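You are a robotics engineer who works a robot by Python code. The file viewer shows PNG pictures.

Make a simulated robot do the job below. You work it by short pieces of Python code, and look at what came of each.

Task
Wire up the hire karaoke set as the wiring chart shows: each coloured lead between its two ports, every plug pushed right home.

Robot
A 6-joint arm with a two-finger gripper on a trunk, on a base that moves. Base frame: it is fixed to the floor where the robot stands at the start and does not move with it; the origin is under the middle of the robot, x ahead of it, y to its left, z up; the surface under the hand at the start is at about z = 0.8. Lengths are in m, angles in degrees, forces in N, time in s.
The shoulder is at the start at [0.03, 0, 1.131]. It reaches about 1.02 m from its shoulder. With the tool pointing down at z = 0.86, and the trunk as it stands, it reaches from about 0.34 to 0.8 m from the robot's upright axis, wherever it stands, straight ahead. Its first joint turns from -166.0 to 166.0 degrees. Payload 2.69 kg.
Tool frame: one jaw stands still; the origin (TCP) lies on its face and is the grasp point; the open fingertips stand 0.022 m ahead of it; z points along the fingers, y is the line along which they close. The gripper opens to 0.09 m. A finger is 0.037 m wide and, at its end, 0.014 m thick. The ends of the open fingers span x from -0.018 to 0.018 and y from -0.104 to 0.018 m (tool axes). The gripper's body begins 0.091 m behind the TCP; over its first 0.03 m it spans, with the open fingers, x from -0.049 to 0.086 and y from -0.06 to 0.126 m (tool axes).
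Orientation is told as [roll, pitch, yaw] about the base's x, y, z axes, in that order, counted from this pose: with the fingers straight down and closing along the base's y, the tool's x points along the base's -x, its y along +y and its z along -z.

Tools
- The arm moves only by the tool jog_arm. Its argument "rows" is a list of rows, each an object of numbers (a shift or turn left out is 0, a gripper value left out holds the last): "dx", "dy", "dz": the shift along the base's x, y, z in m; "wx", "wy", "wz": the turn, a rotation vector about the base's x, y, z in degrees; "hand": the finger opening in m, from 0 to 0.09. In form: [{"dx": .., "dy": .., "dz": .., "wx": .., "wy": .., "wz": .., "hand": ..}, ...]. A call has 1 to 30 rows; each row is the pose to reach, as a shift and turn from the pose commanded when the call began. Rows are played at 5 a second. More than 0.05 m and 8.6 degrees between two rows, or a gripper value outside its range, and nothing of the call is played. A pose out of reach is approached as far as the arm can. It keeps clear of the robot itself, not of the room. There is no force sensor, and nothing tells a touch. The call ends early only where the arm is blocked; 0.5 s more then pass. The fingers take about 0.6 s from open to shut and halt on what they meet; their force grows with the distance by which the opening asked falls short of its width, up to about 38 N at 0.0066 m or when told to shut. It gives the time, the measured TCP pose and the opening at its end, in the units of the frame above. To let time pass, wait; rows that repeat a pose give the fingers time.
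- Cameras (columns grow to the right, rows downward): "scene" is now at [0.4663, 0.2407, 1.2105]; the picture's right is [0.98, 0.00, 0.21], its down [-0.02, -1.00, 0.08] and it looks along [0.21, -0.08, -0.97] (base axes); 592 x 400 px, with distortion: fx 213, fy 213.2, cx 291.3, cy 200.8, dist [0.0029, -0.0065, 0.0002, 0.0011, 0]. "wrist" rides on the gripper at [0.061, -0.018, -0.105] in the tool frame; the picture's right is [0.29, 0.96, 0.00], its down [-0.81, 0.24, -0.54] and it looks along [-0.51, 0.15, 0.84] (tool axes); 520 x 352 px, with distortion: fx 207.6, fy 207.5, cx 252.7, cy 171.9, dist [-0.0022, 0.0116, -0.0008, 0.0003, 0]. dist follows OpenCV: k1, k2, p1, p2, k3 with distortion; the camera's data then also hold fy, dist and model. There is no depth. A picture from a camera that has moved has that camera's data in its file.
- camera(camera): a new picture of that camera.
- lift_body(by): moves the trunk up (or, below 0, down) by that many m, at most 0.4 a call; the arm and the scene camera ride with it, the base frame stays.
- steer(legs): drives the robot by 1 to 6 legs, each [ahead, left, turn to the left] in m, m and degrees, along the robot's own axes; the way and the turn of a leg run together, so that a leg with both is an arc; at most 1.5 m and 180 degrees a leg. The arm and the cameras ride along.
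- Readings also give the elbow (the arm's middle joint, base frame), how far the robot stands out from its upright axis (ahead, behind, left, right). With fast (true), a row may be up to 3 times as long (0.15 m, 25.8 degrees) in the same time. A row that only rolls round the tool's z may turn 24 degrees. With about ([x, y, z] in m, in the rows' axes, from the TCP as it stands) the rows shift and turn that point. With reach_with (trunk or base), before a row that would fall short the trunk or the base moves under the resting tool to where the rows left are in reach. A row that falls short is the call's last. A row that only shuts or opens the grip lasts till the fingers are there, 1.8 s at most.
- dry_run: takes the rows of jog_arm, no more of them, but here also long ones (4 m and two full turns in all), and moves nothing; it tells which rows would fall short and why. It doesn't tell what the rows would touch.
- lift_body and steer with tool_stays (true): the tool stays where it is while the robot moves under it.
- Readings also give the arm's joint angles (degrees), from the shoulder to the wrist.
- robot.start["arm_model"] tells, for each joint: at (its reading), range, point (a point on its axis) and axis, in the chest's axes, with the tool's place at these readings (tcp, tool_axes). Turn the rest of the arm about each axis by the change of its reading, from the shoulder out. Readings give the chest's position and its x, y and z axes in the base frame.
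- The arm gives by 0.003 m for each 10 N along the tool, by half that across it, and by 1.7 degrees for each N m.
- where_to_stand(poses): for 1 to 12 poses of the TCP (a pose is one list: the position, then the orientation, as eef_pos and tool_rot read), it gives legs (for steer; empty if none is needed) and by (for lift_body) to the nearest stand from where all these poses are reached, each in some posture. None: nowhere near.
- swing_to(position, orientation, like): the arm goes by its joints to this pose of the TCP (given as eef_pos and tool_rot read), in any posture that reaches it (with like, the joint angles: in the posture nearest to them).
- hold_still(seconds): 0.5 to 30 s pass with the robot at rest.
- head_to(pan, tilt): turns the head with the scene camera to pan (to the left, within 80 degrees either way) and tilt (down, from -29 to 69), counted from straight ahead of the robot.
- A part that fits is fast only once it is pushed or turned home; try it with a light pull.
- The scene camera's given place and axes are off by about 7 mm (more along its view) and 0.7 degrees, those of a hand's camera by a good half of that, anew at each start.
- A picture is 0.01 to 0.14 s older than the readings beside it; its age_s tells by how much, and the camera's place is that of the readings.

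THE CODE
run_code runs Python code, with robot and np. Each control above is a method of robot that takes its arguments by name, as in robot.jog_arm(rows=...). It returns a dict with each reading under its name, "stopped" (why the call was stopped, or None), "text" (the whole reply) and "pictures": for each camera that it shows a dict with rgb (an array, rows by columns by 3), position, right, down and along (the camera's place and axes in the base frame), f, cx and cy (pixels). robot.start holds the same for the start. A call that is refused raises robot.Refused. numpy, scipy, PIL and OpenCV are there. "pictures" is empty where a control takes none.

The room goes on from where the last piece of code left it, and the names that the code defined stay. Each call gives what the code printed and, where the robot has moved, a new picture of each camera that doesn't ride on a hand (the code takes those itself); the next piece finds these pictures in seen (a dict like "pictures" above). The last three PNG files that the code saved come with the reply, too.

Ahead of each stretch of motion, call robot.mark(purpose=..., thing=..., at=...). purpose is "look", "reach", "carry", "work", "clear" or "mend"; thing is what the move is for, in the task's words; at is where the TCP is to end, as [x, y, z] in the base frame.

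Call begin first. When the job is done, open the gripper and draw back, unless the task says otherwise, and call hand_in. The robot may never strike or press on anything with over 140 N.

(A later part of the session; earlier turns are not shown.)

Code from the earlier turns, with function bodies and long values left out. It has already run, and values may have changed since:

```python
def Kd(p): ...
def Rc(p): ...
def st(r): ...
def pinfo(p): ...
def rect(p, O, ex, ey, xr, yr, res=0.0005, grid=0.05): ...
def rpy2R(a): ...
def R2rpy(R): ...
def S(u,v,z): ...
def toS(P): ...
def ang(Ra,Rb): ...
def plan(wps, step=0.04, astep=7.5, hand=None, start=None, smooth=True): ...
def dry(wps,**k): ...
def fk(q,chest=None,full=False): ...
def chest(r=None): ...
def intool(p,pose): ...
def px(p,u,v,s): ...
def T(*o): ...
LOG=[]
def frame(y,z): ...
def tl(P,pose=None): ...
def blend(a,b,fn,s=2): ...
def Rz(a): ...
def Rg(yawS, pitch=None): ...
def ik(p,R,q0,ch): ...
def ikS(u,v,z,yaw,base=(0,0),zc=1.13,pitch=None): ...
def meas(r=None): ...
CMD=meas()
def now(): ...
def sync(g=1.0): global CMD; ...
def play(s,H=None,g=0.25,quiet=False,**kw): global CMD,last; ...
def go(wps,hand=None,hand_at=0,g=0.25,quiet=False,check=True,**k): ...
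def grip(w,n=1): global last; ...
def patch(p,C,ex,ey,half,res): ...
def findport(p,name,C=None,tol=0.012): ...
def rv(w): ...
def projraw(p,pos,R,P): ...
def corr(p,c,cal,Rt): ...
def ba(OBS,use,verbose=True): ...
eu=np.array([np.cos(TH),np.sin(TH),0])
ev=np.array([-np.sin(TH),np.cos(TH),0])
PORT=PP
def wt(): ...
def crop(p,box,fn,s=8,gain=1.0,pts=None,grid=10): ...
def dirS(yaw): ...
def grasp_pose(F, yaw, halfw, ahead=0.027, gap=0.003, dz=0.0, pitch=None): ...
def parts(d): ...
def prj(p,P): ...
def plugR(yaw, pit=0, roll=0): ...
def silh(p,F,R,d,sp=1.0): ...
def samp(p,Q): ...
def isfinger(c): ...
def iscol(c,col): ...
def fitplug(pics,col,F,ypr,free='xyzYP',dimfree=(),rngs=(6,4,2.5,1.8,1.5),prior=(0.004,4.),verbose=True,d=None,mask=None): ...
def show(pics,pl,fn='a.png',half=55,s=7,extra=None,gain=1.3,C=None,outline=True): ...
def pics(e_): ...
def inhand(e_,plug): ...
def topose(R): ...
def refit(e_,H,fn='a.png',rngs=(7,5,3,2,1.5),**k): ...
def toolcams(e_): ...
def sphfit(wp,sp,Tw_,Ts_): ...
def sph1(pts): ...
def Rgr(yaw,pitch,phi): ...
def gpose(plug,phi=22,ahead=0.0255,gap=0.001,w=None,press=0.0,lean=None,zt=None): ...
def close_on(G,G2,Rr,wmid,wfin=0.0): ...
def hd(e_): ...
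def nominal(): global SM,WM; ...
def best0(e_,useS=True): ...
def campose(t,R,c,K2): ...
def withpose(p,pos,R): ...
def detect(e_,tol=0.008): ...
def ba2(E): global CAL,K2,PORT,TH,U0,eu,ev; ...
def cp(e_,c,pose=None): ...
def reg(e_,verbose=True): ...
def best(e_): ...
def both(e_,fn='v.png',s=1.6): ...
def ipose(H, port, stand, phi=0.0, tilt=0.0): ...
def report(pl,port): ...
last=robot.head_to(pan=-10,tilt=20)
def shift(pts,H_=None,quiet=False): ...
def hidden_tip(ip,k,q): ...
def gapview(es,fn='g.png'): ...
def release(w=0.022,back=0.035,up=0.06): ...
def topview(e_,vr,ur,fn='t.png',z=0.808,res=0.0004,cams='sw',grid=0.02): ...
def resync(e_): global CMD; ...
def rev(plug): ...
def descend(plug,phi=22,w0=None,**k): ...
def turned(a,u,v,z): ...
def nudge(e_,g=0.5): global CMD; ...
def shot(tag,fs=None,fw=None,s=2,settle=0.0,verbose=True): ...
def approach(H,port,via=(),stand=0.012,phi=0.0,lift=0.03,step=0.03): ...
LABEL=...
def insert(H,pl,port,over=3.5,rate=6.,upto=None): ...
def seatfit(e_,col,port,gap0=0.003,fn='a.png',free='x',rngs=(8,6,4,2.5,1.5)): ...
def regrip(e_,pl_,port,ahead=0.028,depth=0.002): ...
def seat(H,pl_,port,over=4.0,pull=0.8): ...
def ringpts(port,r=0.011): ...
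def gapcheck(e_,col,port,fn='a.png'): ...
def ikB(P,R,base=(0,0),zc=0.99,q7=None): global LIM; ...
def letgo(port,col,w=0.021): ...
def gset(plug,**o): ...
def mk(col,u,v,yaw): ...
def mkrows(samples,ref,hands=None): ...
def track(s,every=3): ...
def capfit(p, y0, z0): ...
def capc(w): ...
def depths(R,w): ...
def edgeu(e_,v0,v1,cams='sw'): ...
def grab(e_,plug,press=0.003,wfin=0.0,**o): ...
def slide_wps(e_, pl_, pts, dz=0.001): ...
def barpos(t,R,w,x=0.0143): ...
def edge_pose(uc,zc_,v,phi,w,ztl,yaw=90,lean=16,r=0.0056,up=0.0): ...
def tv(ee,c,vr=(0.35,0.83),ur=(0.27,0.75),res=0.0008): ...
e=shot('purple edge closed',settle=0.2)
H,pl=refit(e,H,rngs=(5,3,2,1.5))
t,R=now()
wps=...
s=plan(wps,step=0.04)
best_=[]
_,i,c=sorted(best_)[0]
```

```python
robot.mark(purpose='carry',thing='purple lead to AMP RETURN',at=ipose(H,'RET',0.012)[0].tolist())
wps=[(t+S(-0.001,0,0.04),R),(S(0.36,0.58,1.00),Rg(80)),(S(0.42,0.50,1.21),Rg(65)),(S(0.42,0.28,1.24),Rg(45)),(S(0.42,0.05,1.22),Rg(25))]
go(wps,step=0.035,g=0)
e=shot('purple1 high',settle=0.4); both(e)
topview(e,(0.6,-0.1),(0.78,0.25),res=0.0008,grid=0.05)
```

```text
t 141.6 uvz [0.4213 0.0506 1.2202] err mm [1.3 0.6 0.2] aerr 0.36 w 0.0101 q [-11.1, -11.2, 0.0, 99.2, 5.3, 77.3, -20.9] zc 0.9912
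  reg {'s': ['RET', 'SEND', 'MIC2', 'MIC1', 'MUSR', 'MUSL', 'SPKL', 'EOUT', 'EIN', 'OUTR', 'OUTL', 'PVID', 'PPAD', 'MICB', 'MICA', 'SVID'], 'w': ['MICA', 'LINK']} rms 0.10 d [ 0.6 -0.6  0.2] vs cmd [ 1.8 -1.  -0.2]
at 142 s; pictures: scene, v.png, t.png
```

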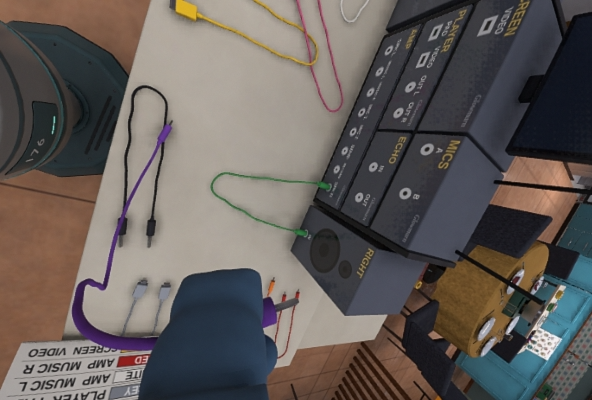

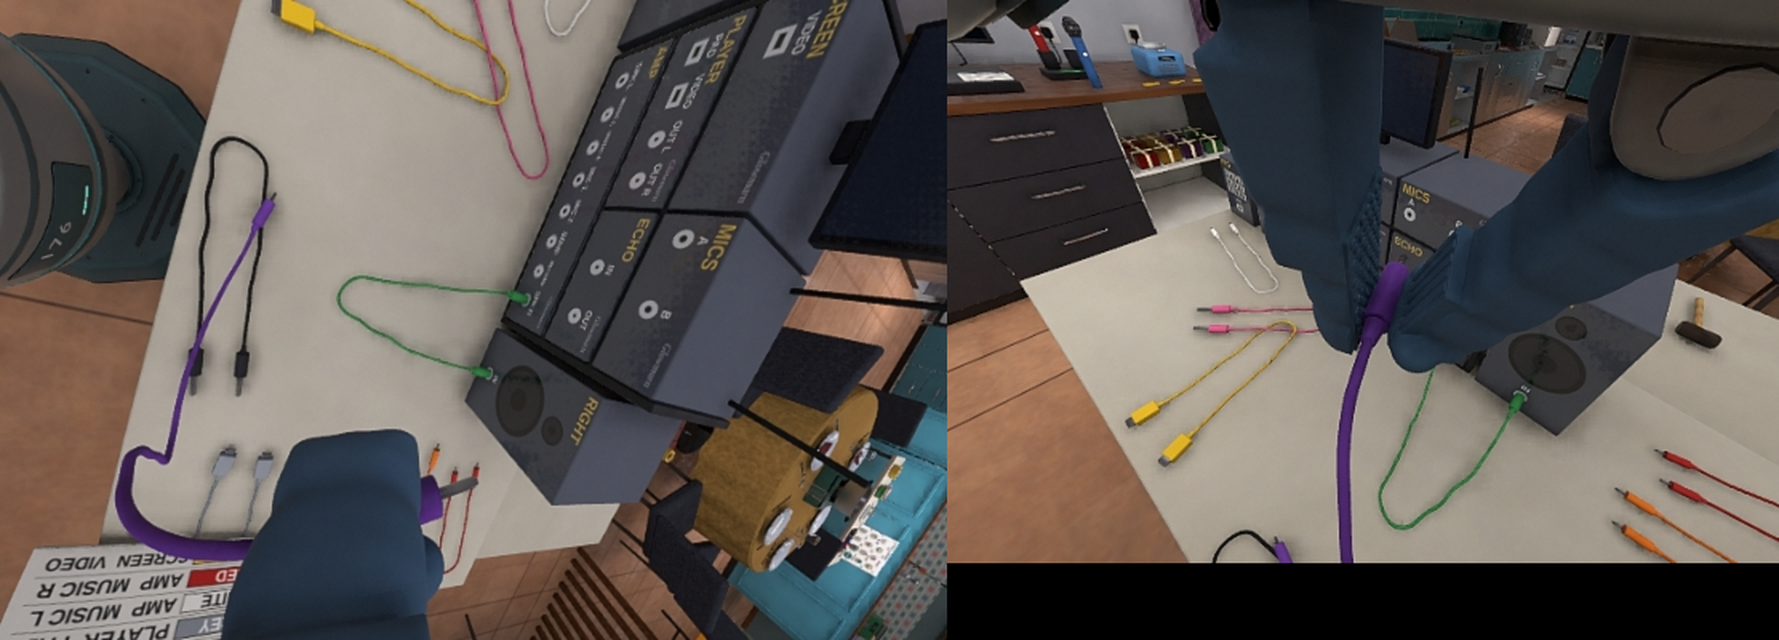

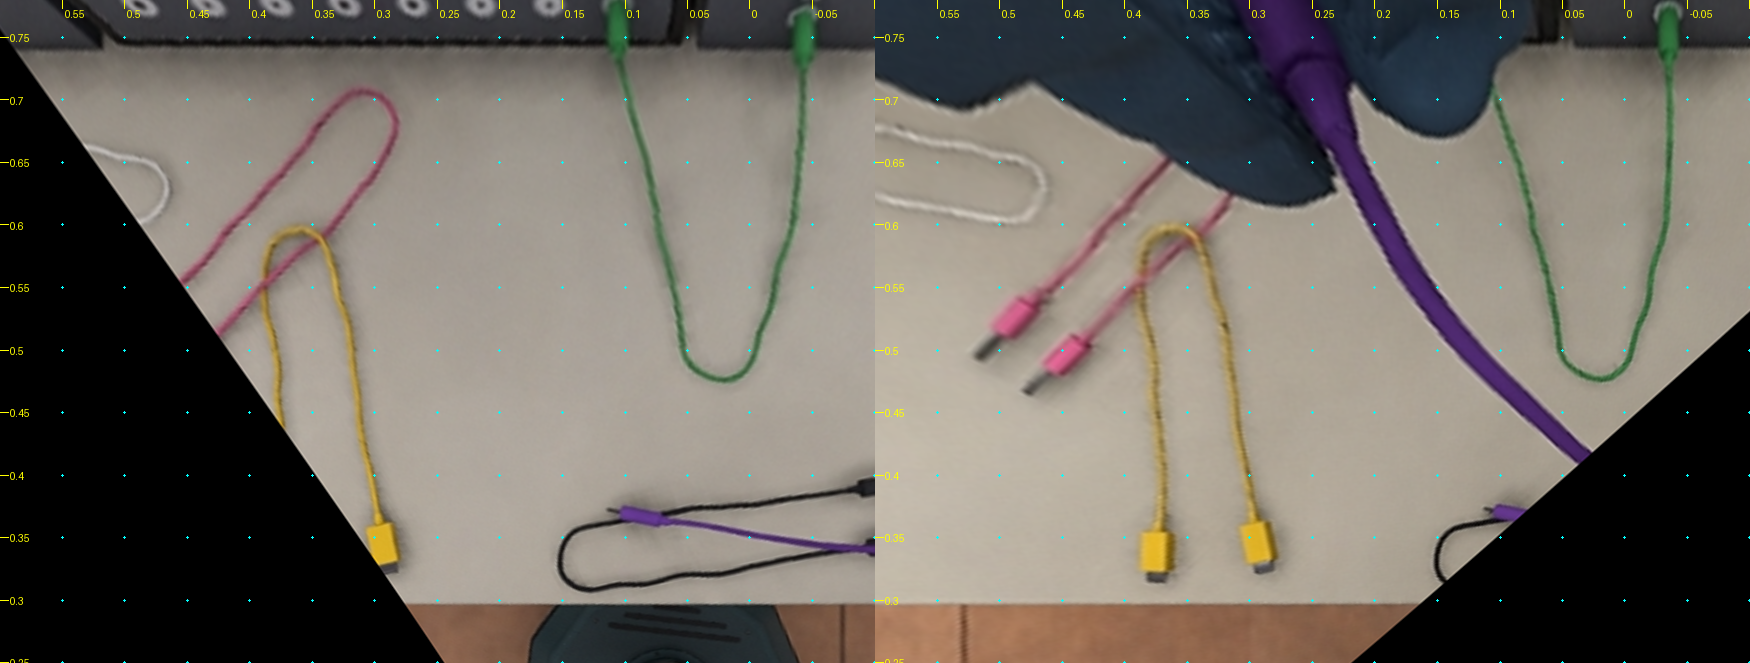

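```python
wps=[(S(0.43,0.10,1.30),Rg(25)),(S(0.425,0.25,1.31),Rg(25))]
go(wps,step=0.025,g=0)
e=shot('purple1 hang',settle=1.5); both(e)
topview(e,(0.5,0.0),(0.65,0.25),res=0.0006,grid=0.05)
```

```text
t 145.3 uvz [0.4239 0.2508 1.3092] err mm [-1.1  0.8 -0.8] aerr 0.28 w 0.0101 q [-40.6, 2.1, 0.0, 71.4, -2.5, 90.7, 8.7] zc 0.9897
  reg {'s': ['RET', 'MIC2', 'MIC1', 'MUSR', 'MUSL', 'SPKL', 'LIN', 'EOUT', 'EIN', 'OUTR', 'OUTL', 'PVID', 'PPAD', 'MICB', 'MICA', 'SVID', 'LINK'], 'w': ['RET', 'SEND', 'MIC2', 'MIC1', 'EOUT', 'EIN', 'MICB', 'LINK']} rms 0.16 d [ 1.1 -0.2  0.3] vs cmd [ 0.7 -0.5 -0. ]
at 147 s; pictures: scene, v.png, t.png
```

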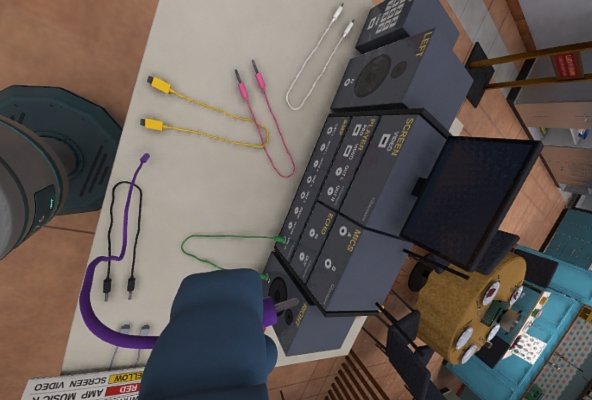

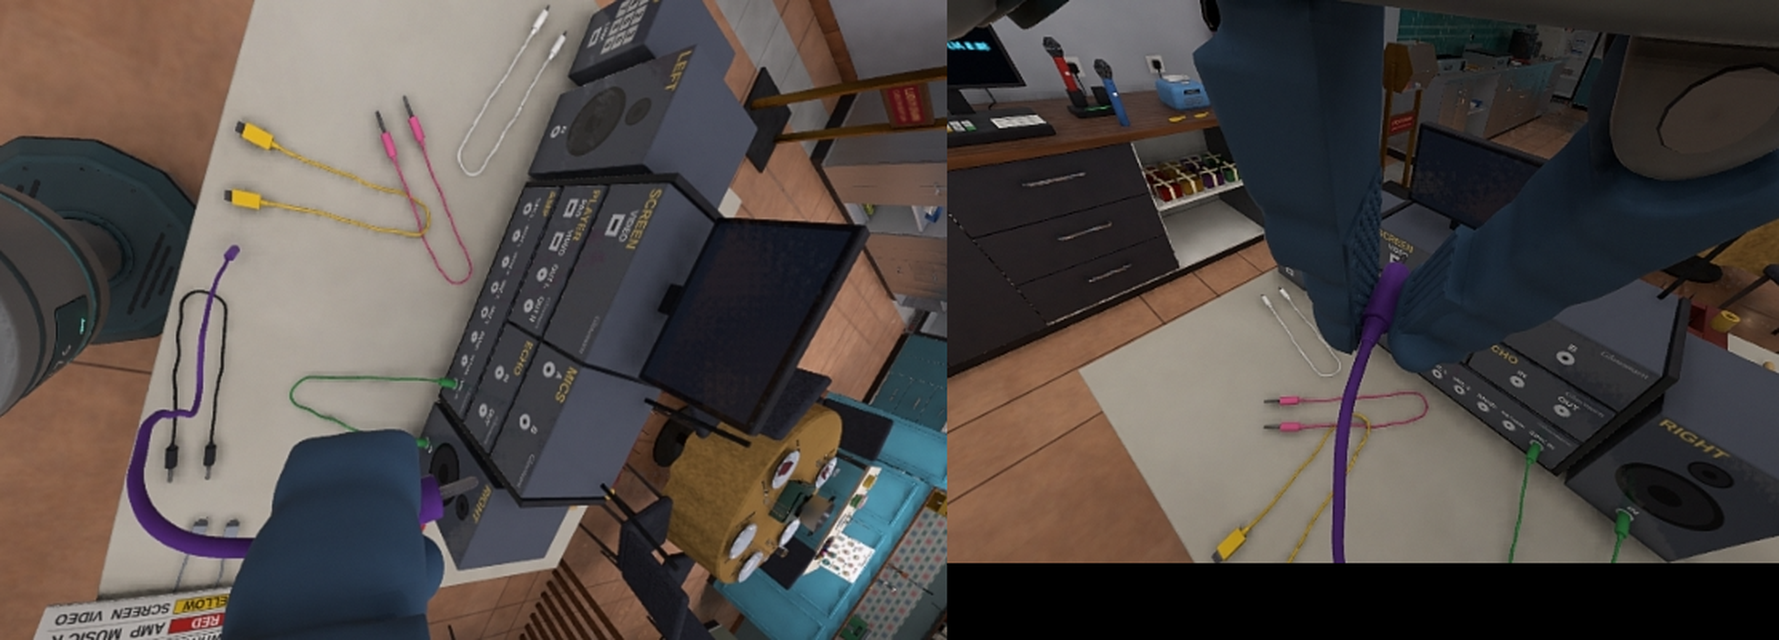

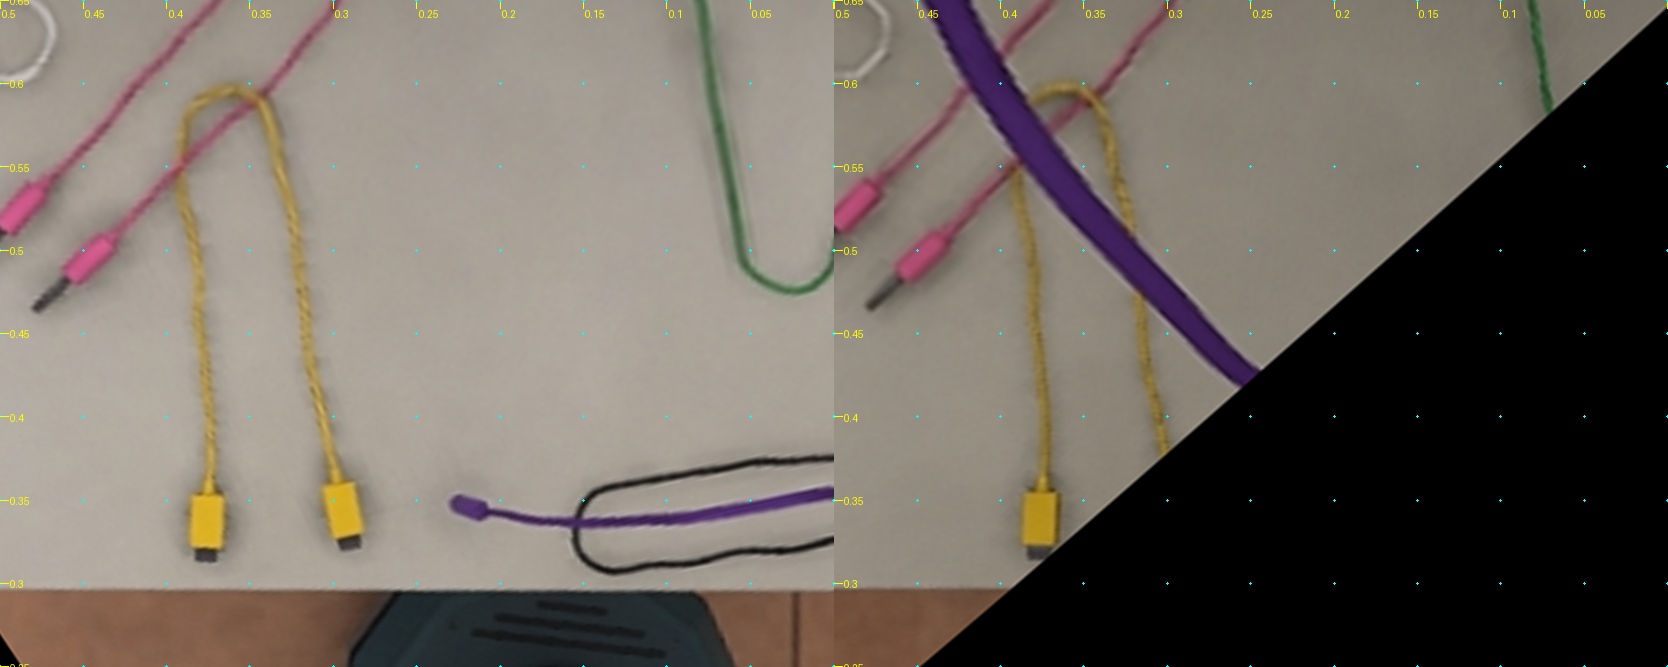

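```python
e,H,pl=approach(H,'RET',via=[(S(0.455,0.21,1.22),Rg(20)),(S(0.53,0.165,1.08),Rg(10)),(S(0.63,0.155,0.92),None)],lift=0,step=0.025)
topview(e,(0.45,-0.05),(0.75,0.25),res=0.0007,grid=0.05,cams='s')
```

```text
t 151.9 uvz [0.695  0.1599 0.8521] err mm [ 1.8 -1.7 -1.8] aerr 0.38 w 0.0101 q [-21.7, 40.3, 0.0, 86.1, -6.0, 38.0, 17.2] zc 0.9913
  reg {'s': ['RET', 'SEND', 'MIC2'], 'w': ['RET', 'MIC2', 'MIC1', 'MUSR', 'MUSL']} rms 0.16 d [0.5 0.2 0. ] vs cmd [ 1.9 -1.3 -1.2]
purple F [0.7198 0.1565 0.8463] ypr [ 0.5 -0.5  0. ] tip [0.7334 0.1566 0.8462] {} n [(39, 34), (36, 12)] med 0.20
  in tool F [-21.9  -4.8  12.9] lean 16.5 side -1.7
  tip-port [-10.8  -0.9  -1.9]  face-port [-24.4  -1.1  -1.8] ypr [ 0.5 -0.5  0. ]
at 153 s; pictures: scene, v.png, a.png, t.png
```

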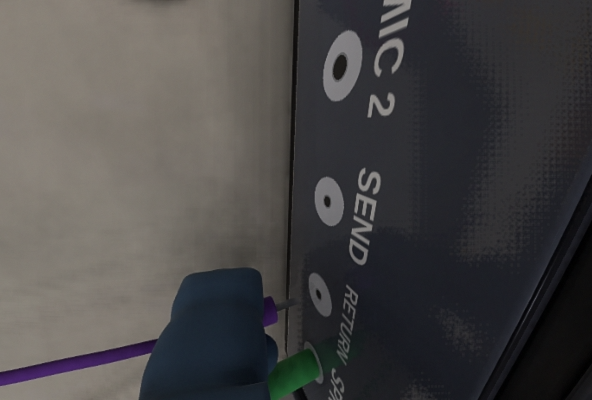

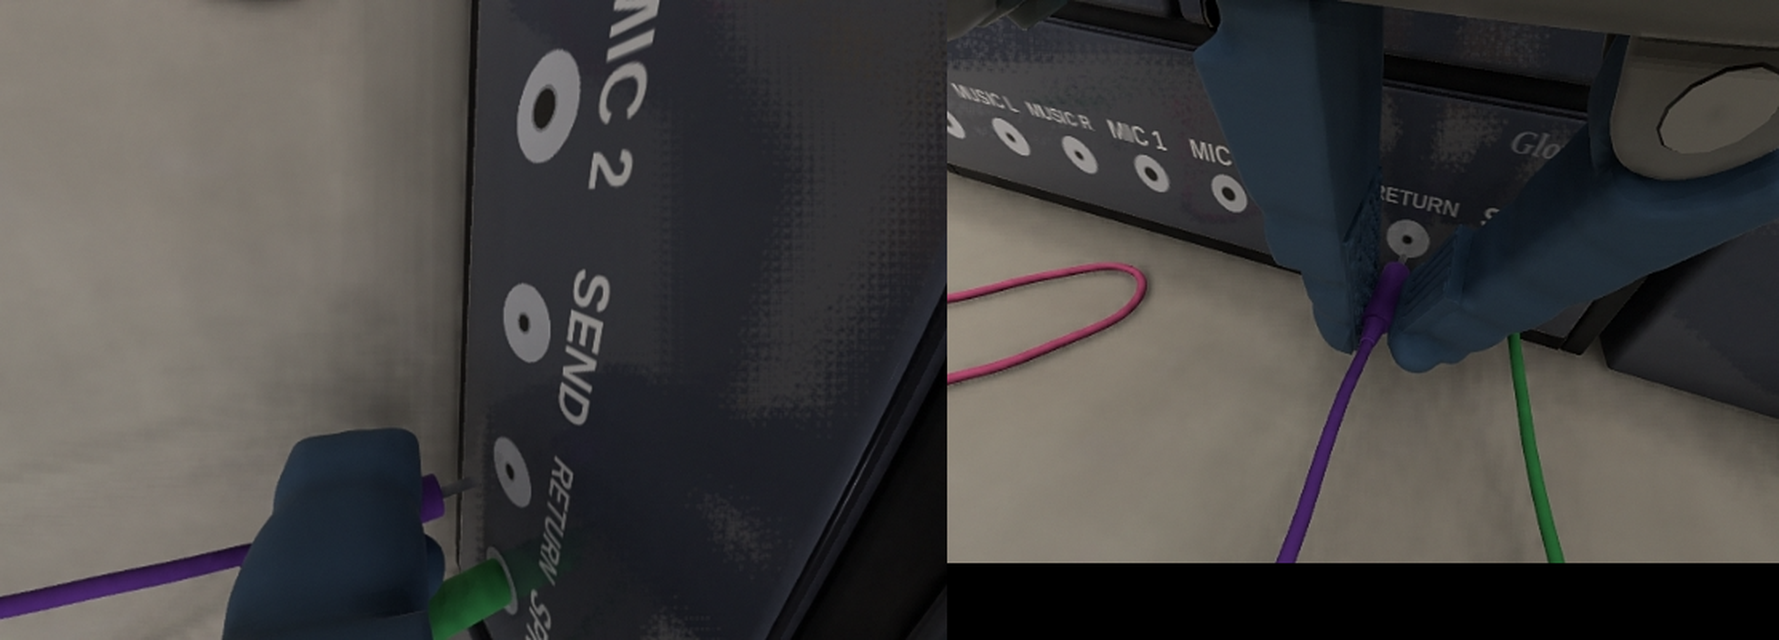

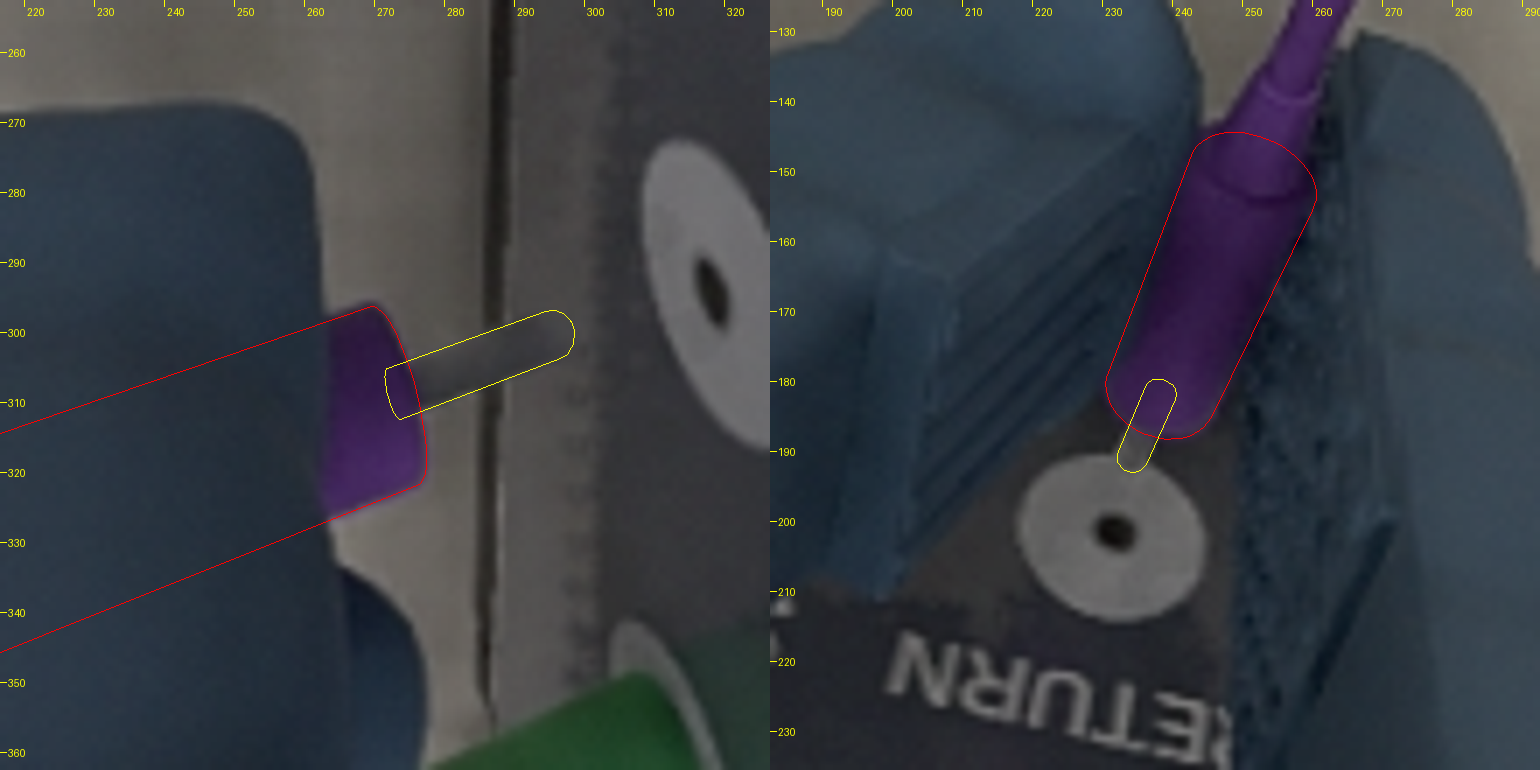

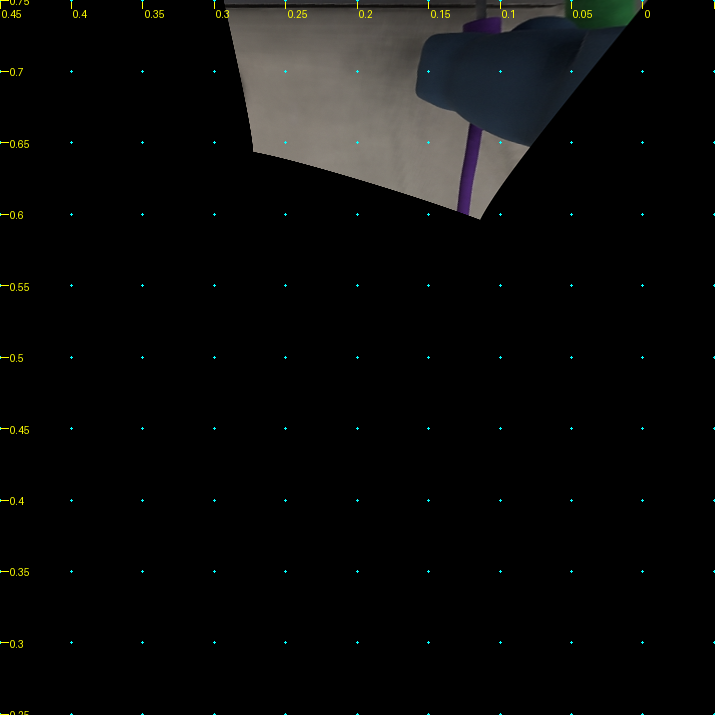

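```python
e,H,pl=insert(H,pl,'RET',upto=5.0)
```

```text
t 153.7 uvz [0.7082 0.1621 0.8565] err mm [-0.7 -0.5  0.7] aerr 0.40 w 0.0101 q [-21.5, 42.0, 0.0, 82.5, -5.8, 40.0, 16.8] zc 0.9913
  reg {'s': ['SEND', 'MIC2'], 'w': ['MIC2', 'MIC1', 'MUSR', 'MUSL']} rms 0.15 d [ 0.1 -0.4 -0.3] vs cmd [-0.3 -0.8 -0.7]
purple F [0.7334 0.1577 0.8486] ypr [-0.1 -0.2  0. ] tip [0.747  0.1577 0.8486] {} n [(40, 0), (41, 0)] med 0.27
  in tool F [-21.9  -4.8  13. ] lean 16.0 side -2.0
  tip-port [2.8 0.2 0.5]  face-port [-10.8   0.2   0.5] ypr [-0.1 -0.2  0. ]
at 154 s; pictures: scene, a.png, v.png
```

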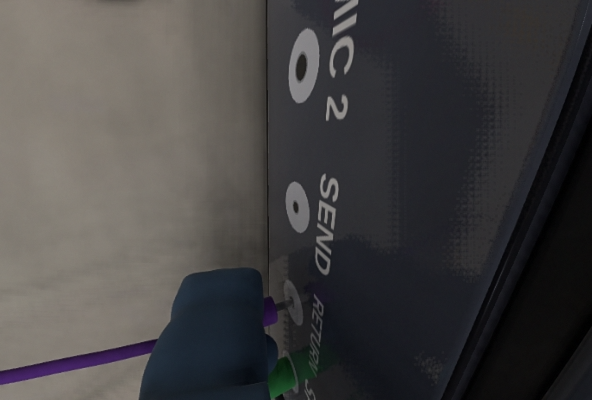

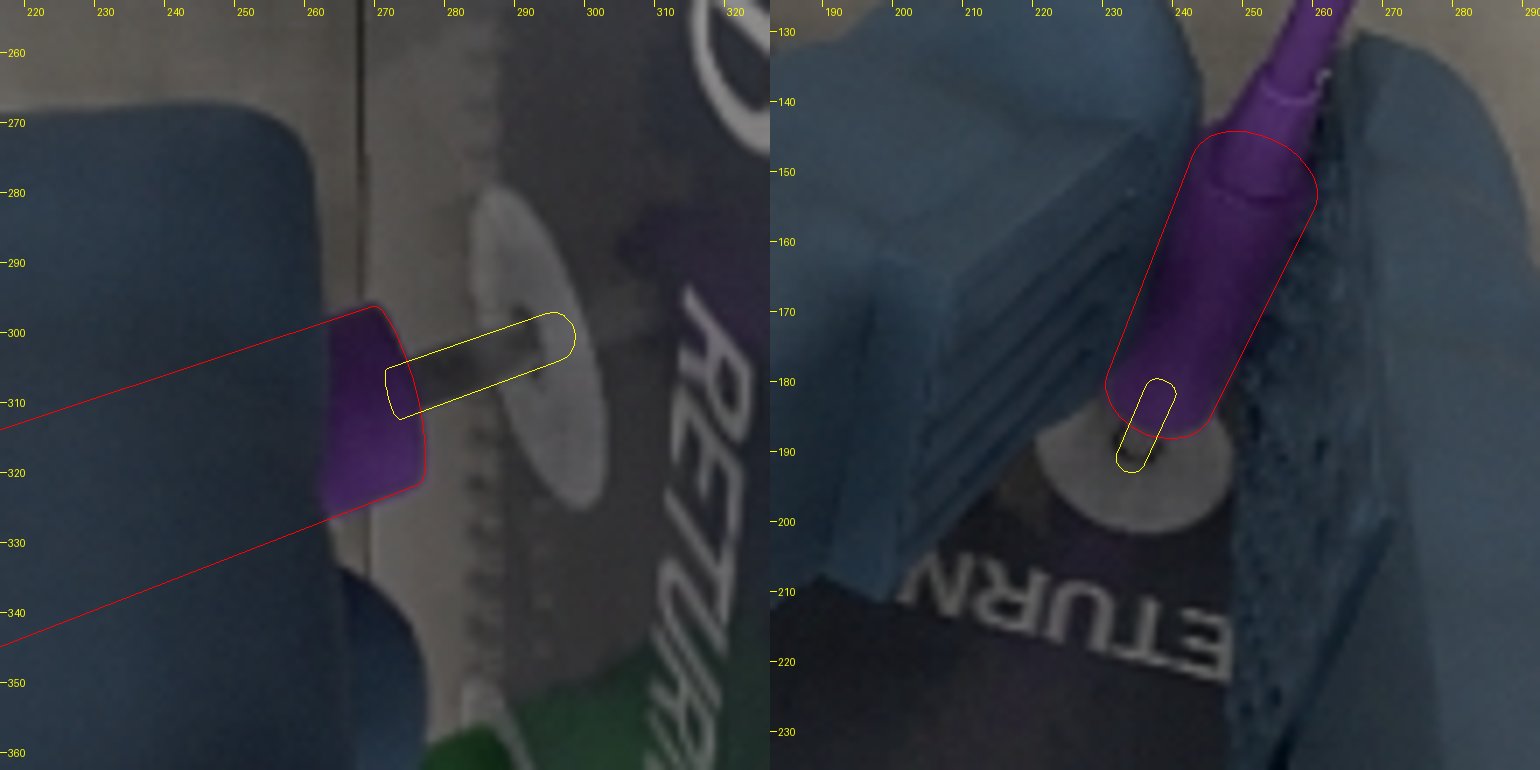

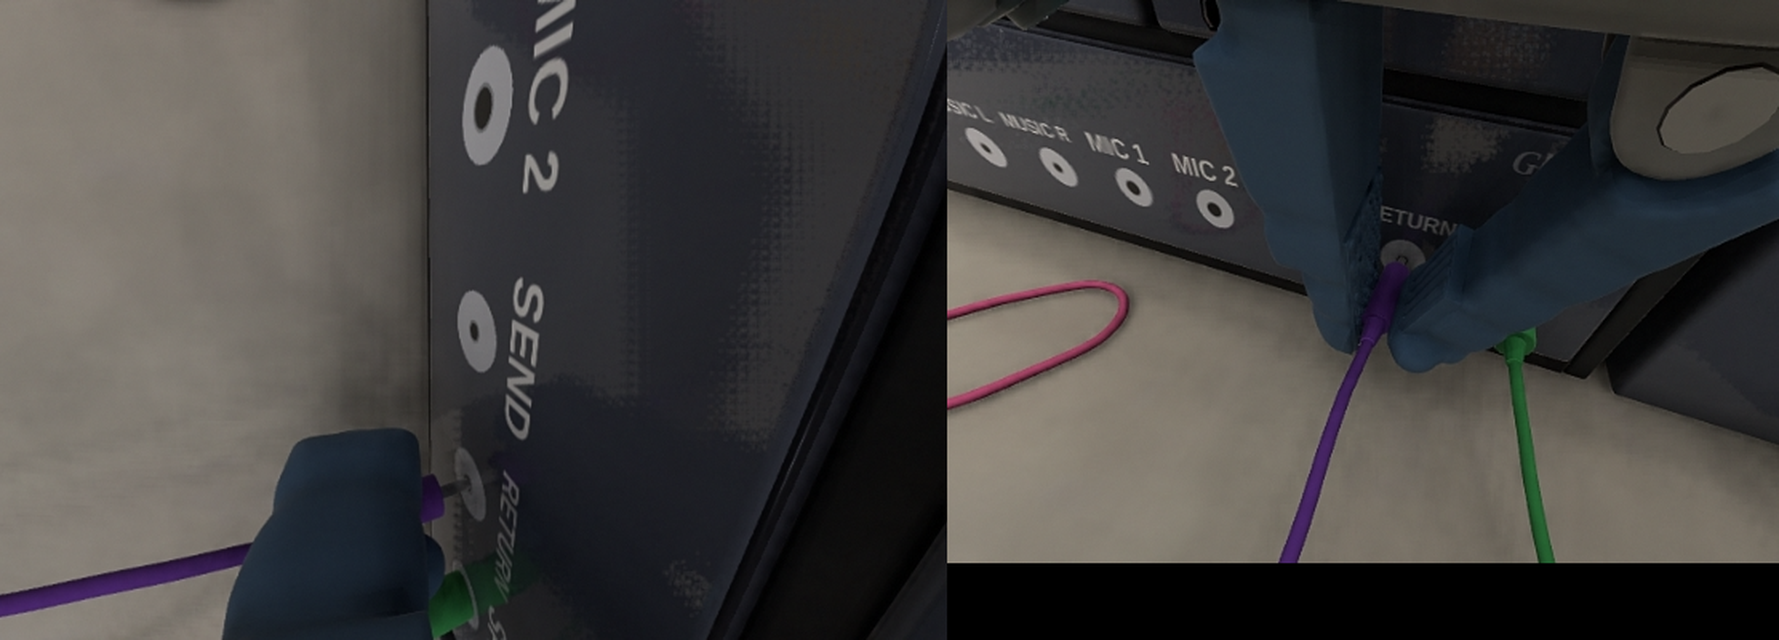

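```python
def push(H,pl_,port,over=4.0,corr=True):
    f=(toS(pl_['F'])-toS(PORT[port]))*1000; tot=-f[0]+over; n=max(2,int(np.ceil(tot/3)))
    robot.mark(purpose='work',thing=H['col']+' plug into '+LABEL[port],at=(CMD[0]-eu*f[0]/1000).tolist())
    k=0.6 if corr else 0
    pts=[(tot*(i+1)/n,-k*f[1],-k*f[2]) for i in range(n)]
    shift(pts+pts[-1:])
    ea=shot(H['col']+' pushed'); Hn,pa=refit(ea,H,rngs=(3,2,1.5),mask=hidden_tip,prior=(0.003,1.)); report(pa,port); return ea,Hn,pa
e,H,pl=push(H,pl,'RET',over=4.0)
```

```text
t 155.3 uvz [0.7198 0.1618 0.8547] err mm [-4.  -0.7 -0.8] aerr 0.93 w 0.0101 q [-21.3, 43.9, 0.0, 79.0, -5.5, 42.0, 16.5] zc 0.9909
  reg {'s': ['SEND', 'MIC2'], 'w': ['MIC2', 'MIC1', 'MUSR']} rms 0.10 d [-0.   0.1 -0.5] vs cmd [-4.5 -0.4 -0.5]
purple F [0.7439 0.1582 0.8488] ypr [ 0.3 -0.6  0. ] tip [0.7575 0.1582 0.8487] {} n [(40, 0), (26, 0)] med 0.24
  in tool F [-22.   -4.7  12.6] lean 16.2 side -1.5
  tip-port [13.3  0.7  0.6]  face-port [-0.3  0.6  0.7] ypr [ 0.3 -0.6  0. ]
at 156 s; pictures: scene, a.png
```

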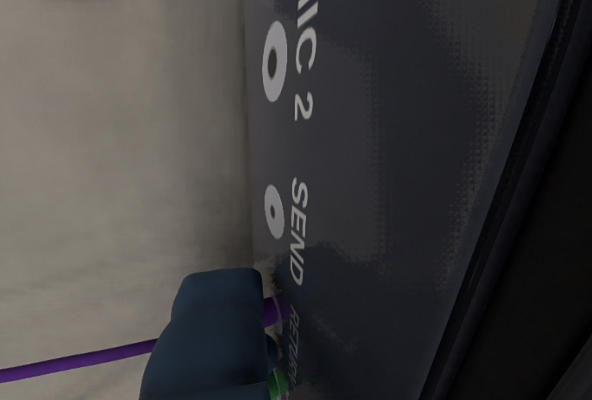

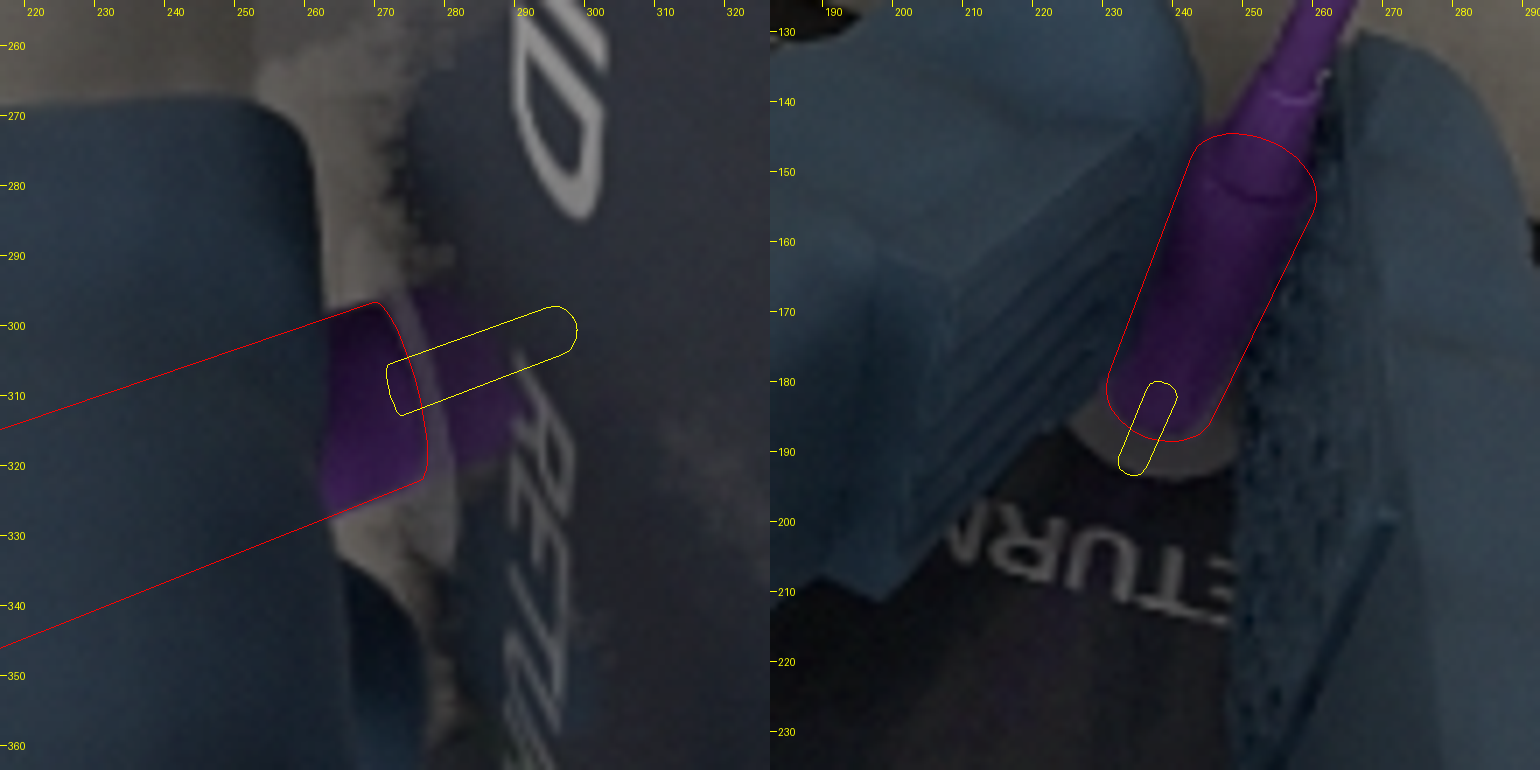

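```python
def ease(e_,H,port,pull=1.0):
    d=(toS(best(e_)[0])-toS(CMD[0]))*1000; b=d[0]-pull
    shift([(b*0.55,0,0),(b,0,0)])
    eb=shot(H['col']+' eased'); Hn,pb=refit(eb,H,rngs=(3,2,1.5),mask=hidden_tip,prior=(0.003,1.)); report(pb,port); return eb,Hn,pb
e,H,pl=ease(e,H,'RET',1.2)
```

```text
t 157.5 uvz [0.7198 0.1618 0.8544] err mm [ 1.8 -0.7 -1.1] aerr 0.51 w 0.0101 q [-21.3, 43.5, 0.0, 79.7, -5.6, 41.4, 16.5] zc 0.9904
  reg {'s': ['SEND', 'MIC2'], 'w': ['MIC2', 'MIC1', 'MUSR']} rms 0.10 d [-0.2 -0.1 -0.1] vs cmd [ 1.2 -0.5 -0.9]
purple F [0.7439 0.1582 0.8487] ypr [ 0.5 -0.3  0. ] tip [0.7575 0.1583 0.8486] {} n [(39, 0), (33, 0)] med 0.26
  in tool F [-22.   -4.6  12.5] lean 16.1 side -1.5
  tip-port [13.3  0.7  0.5]  face-port [-0.3  0.6  0.5] ypr [ 0.5 -0.3  0. ]
at 158 s; pictures: scene, a.png
```

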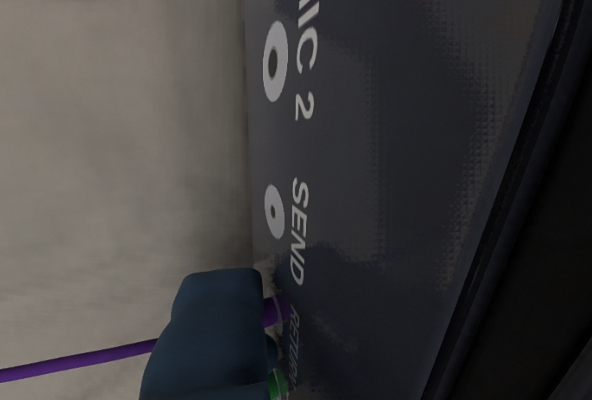

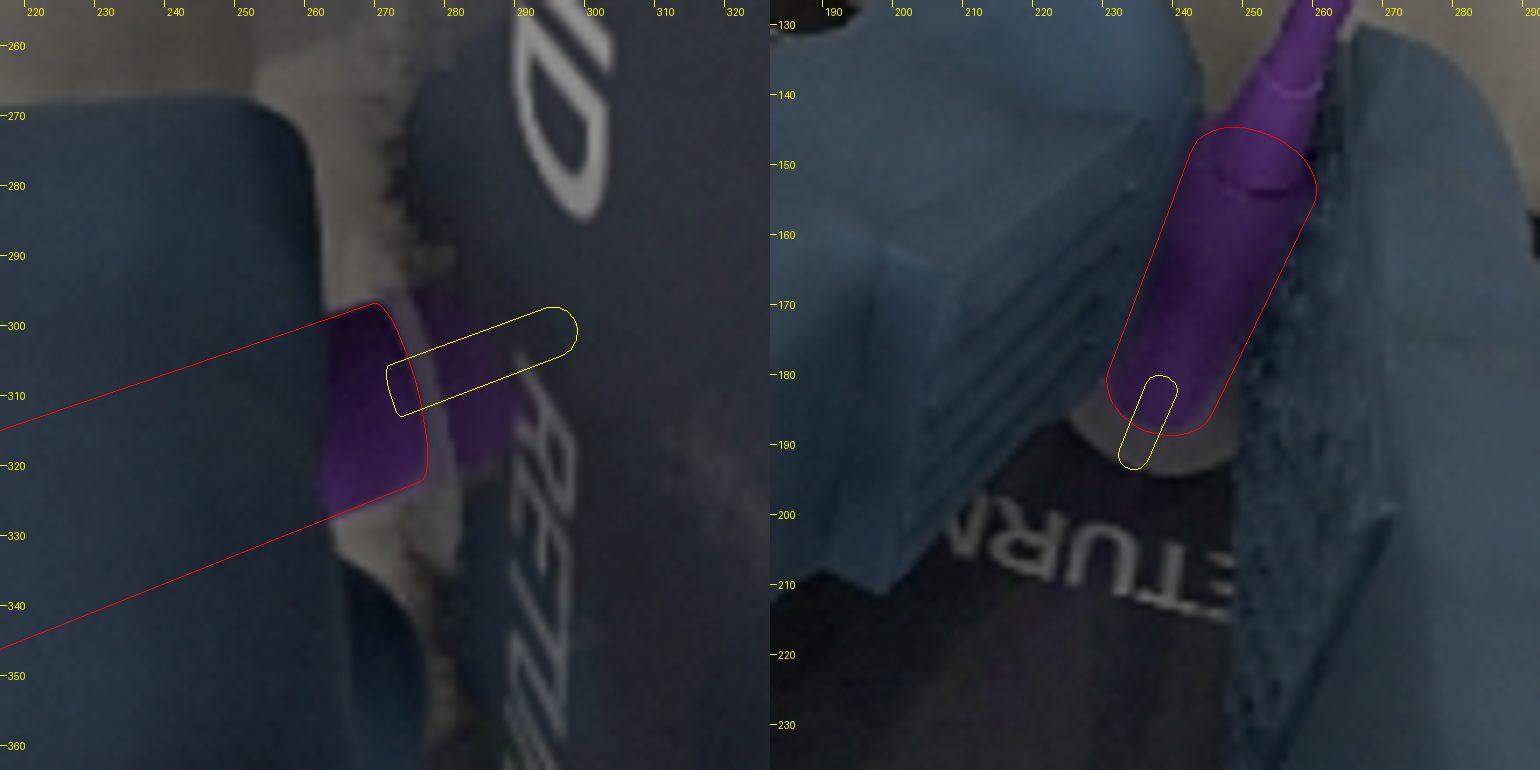

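```python
letgo('RET','purple',0.018)
t,R=now()
robot.mark(purpose='reach',thing='purple lead, second plug',at=S(0.36,0.22,0.825).tolist())
go([(t+S(-0.04,0.005,0.04),R),(S(0.52,0.20,0.96),Rg(55)),(S(0.40,0.21,0.93),Rgr(110,16,10))],g=0.25)
e=shot('purple2 look',settle=0.3); both(e)
topview(e,(0.40,0.0),(0.62,0.26),res=0.0005,grid=0.05)
```

```text
t 163.6 uvz [0.4024 0.2098 0.9284] err mm [ 2.4 -0.2 -1.6] aerr 0.16 w 0.018 q [-27.5, 16.0, 0.0, 114.6, 18.4, 60.4, -98.4] zc 0.9896
  reg {'s': [], 'w': []} rms 0.00 d [0. 0. 0.] vs cmd [ 1.6 -0.5 -0.1]
at 164 s; pictures: scene, v.png, t.png
```

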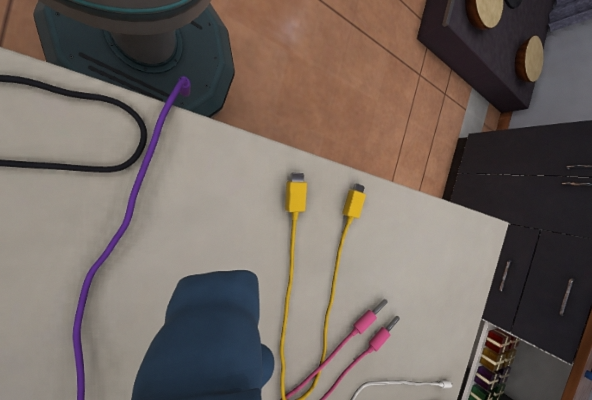

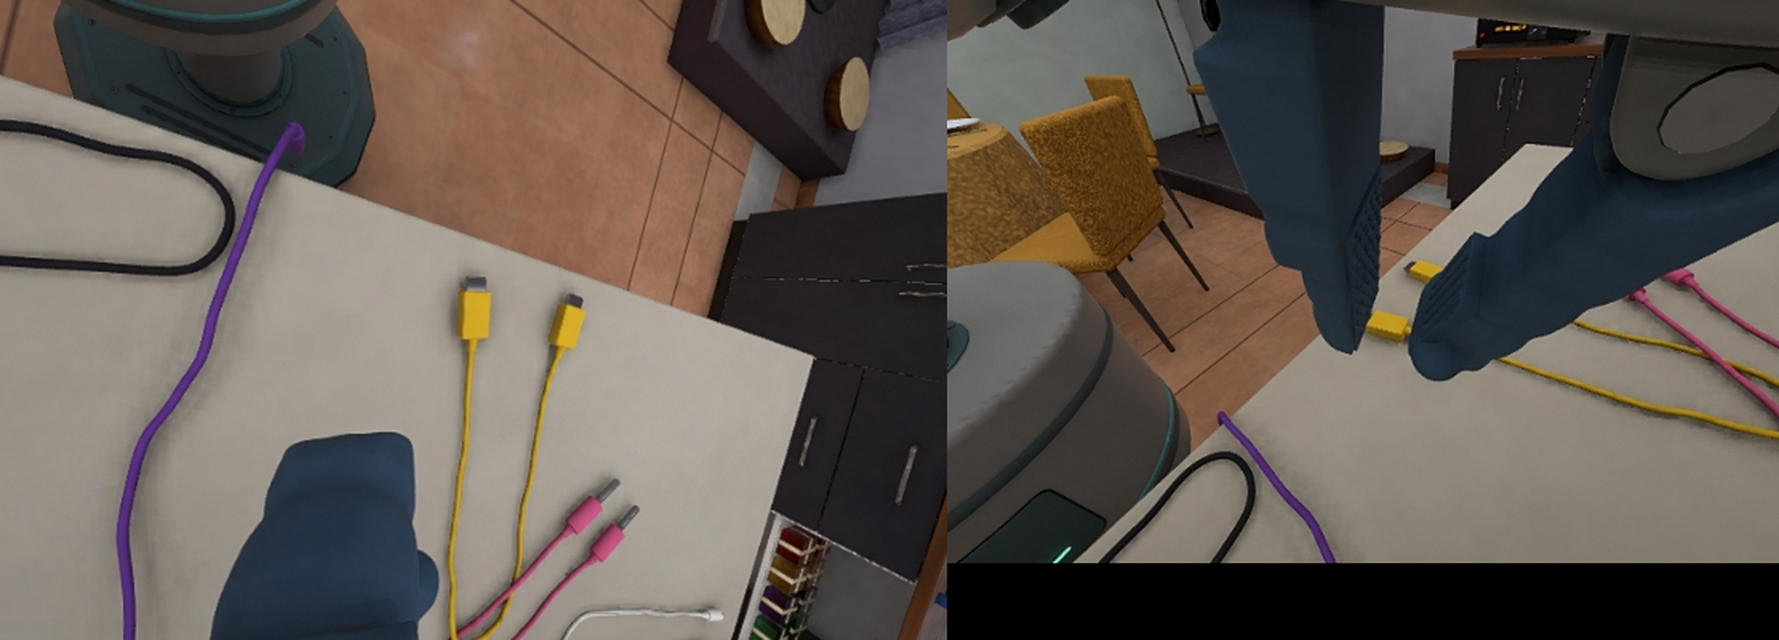

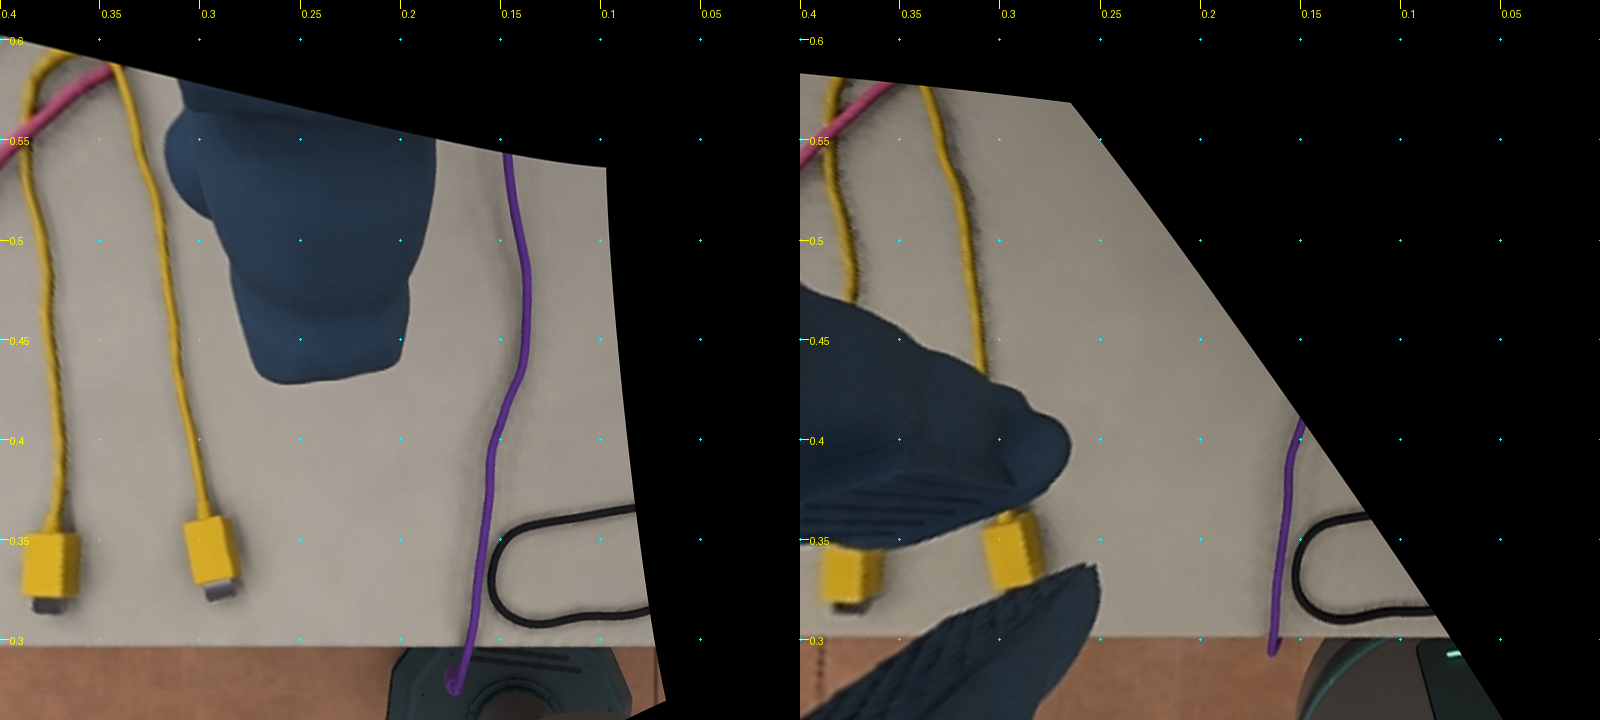

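```python
crop(e['s'],(155,60,215,120),'a.png',12,1.5)
print(last['text'])
p=cp(e,'s'); print('cam',toS(p['position']))
for base in [(0,-0.25),(0,-0.2),(-0.1,-0.15)]:
    print(base)
    for l in (35,45,55):
        print(' l',l,'grasp',ikB(S(0.27,0.17,0.74),Rg(180,l-90),base),'ins',ikB(S(0.716,0.12,0.957),Rg(0,l),base))
```

```text
clock: 163.6
eef_pos: [0.3756, 0.2546, 0.9284]
tool_rot: [10.4, -15.6, 113.8]
width: 0.018
joint angles: [-27.5, 16.0, 0.0, 114.6, 18.4, 60.4, -98.4]
elbow: [0.1571, 0.0676, 1.3654]
joints allow a turn about the tool's z of: [270.0, -70.0]
trunk travel left (down, up): [-0.06, 0.48]
robot x, y, heading: [-0.0013, 0.0019, 0.1]
stands out: [0.498, 0.27, 0.286, 0.27]
chest position: [0.0028, 0.0017, 0.9896]
chest axes: [[1.0, 0.0, -0.0022], [0.0, 1.0, -0.001], [0.0022, 0.001, 1.0]]
head pan, tilt: [-10.0, 20.0]
cam [0.3409 0.1897 1.008 ]
(0, -0.25)
 l 35 grasp (array([-91.,  47.,   0., 123., -89.,  54., -12.]), np.float64(0.0)) ins (array([-41.,  43.,   0.,  70., -29.,  41.,  52.]), np.float64(0.0))
 l 45 grasp (array([-87.,  43.,   0., 124., -86.,  44., -19.]), np.float64(0.0)) ins (array([-42.,  40.,   0.,  79., -51.,  32.,  73.]), np.float64(0.0))
 l 55 grasp (array([-83.,  39.,   0., 123., -78.,  35., -31.]), np.float64(0.0)) ins (array([-44.,  40.,   0.,  86., -80.,  30., 102.]), np.float64(0.0))
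(0, -0.2)
 l 35 grasp (array([-90.,  45.,   0., 131., -94.,  55.,  -4.]), np.float64(0.0)) ins (array([-37.,  39.,   0.,  78., -29.,  36.,  50.]), np.float64(0.0))
 l 45 grasp (array([-86.,  40.,   0., 132., -93.,  44., -11.]), np.float64(0.0)) ins (array([-39.,  37.,   0.,  86., -54.,  28.,  74.]), np.float64(0.0))
 l 55 grasp (array([-81.,  37.,   0., 132., -88.,  33., -21.]), np.float64(0.0)) ins (array([-40.,  36.,   0.,  93., -87.,  27., 107.]), np.float64(0.0))
(-0.1, -0.15)
 l 35 grasp (array([ -73.,   45.,    0.,  135., -114.,   55.,   -0.]), np.float64(0.0)) ins (array([-29.,  50.,   0.,  57., -19.,  42.,  34.]), np.float64(0.0))
 l 45 grasp (array([ -69.,   40.,    0.,  134., -113.,   42.,   -7.]), np.float64(0.0)) ins (array([-31.,  46.,   0.,  69., -37.,  28.,  51.]), np.float64(0.0))
 l 55 grasp (array([ -65.,   36.,    0.,  133., -106.,   30.,  -19.]), np.float64(0.0)) ins (array([-31.,  44.,   0.,  77., -73.,  21.,  87.]), np.float64(0.0))
at 164 s; pictures: a.png
```

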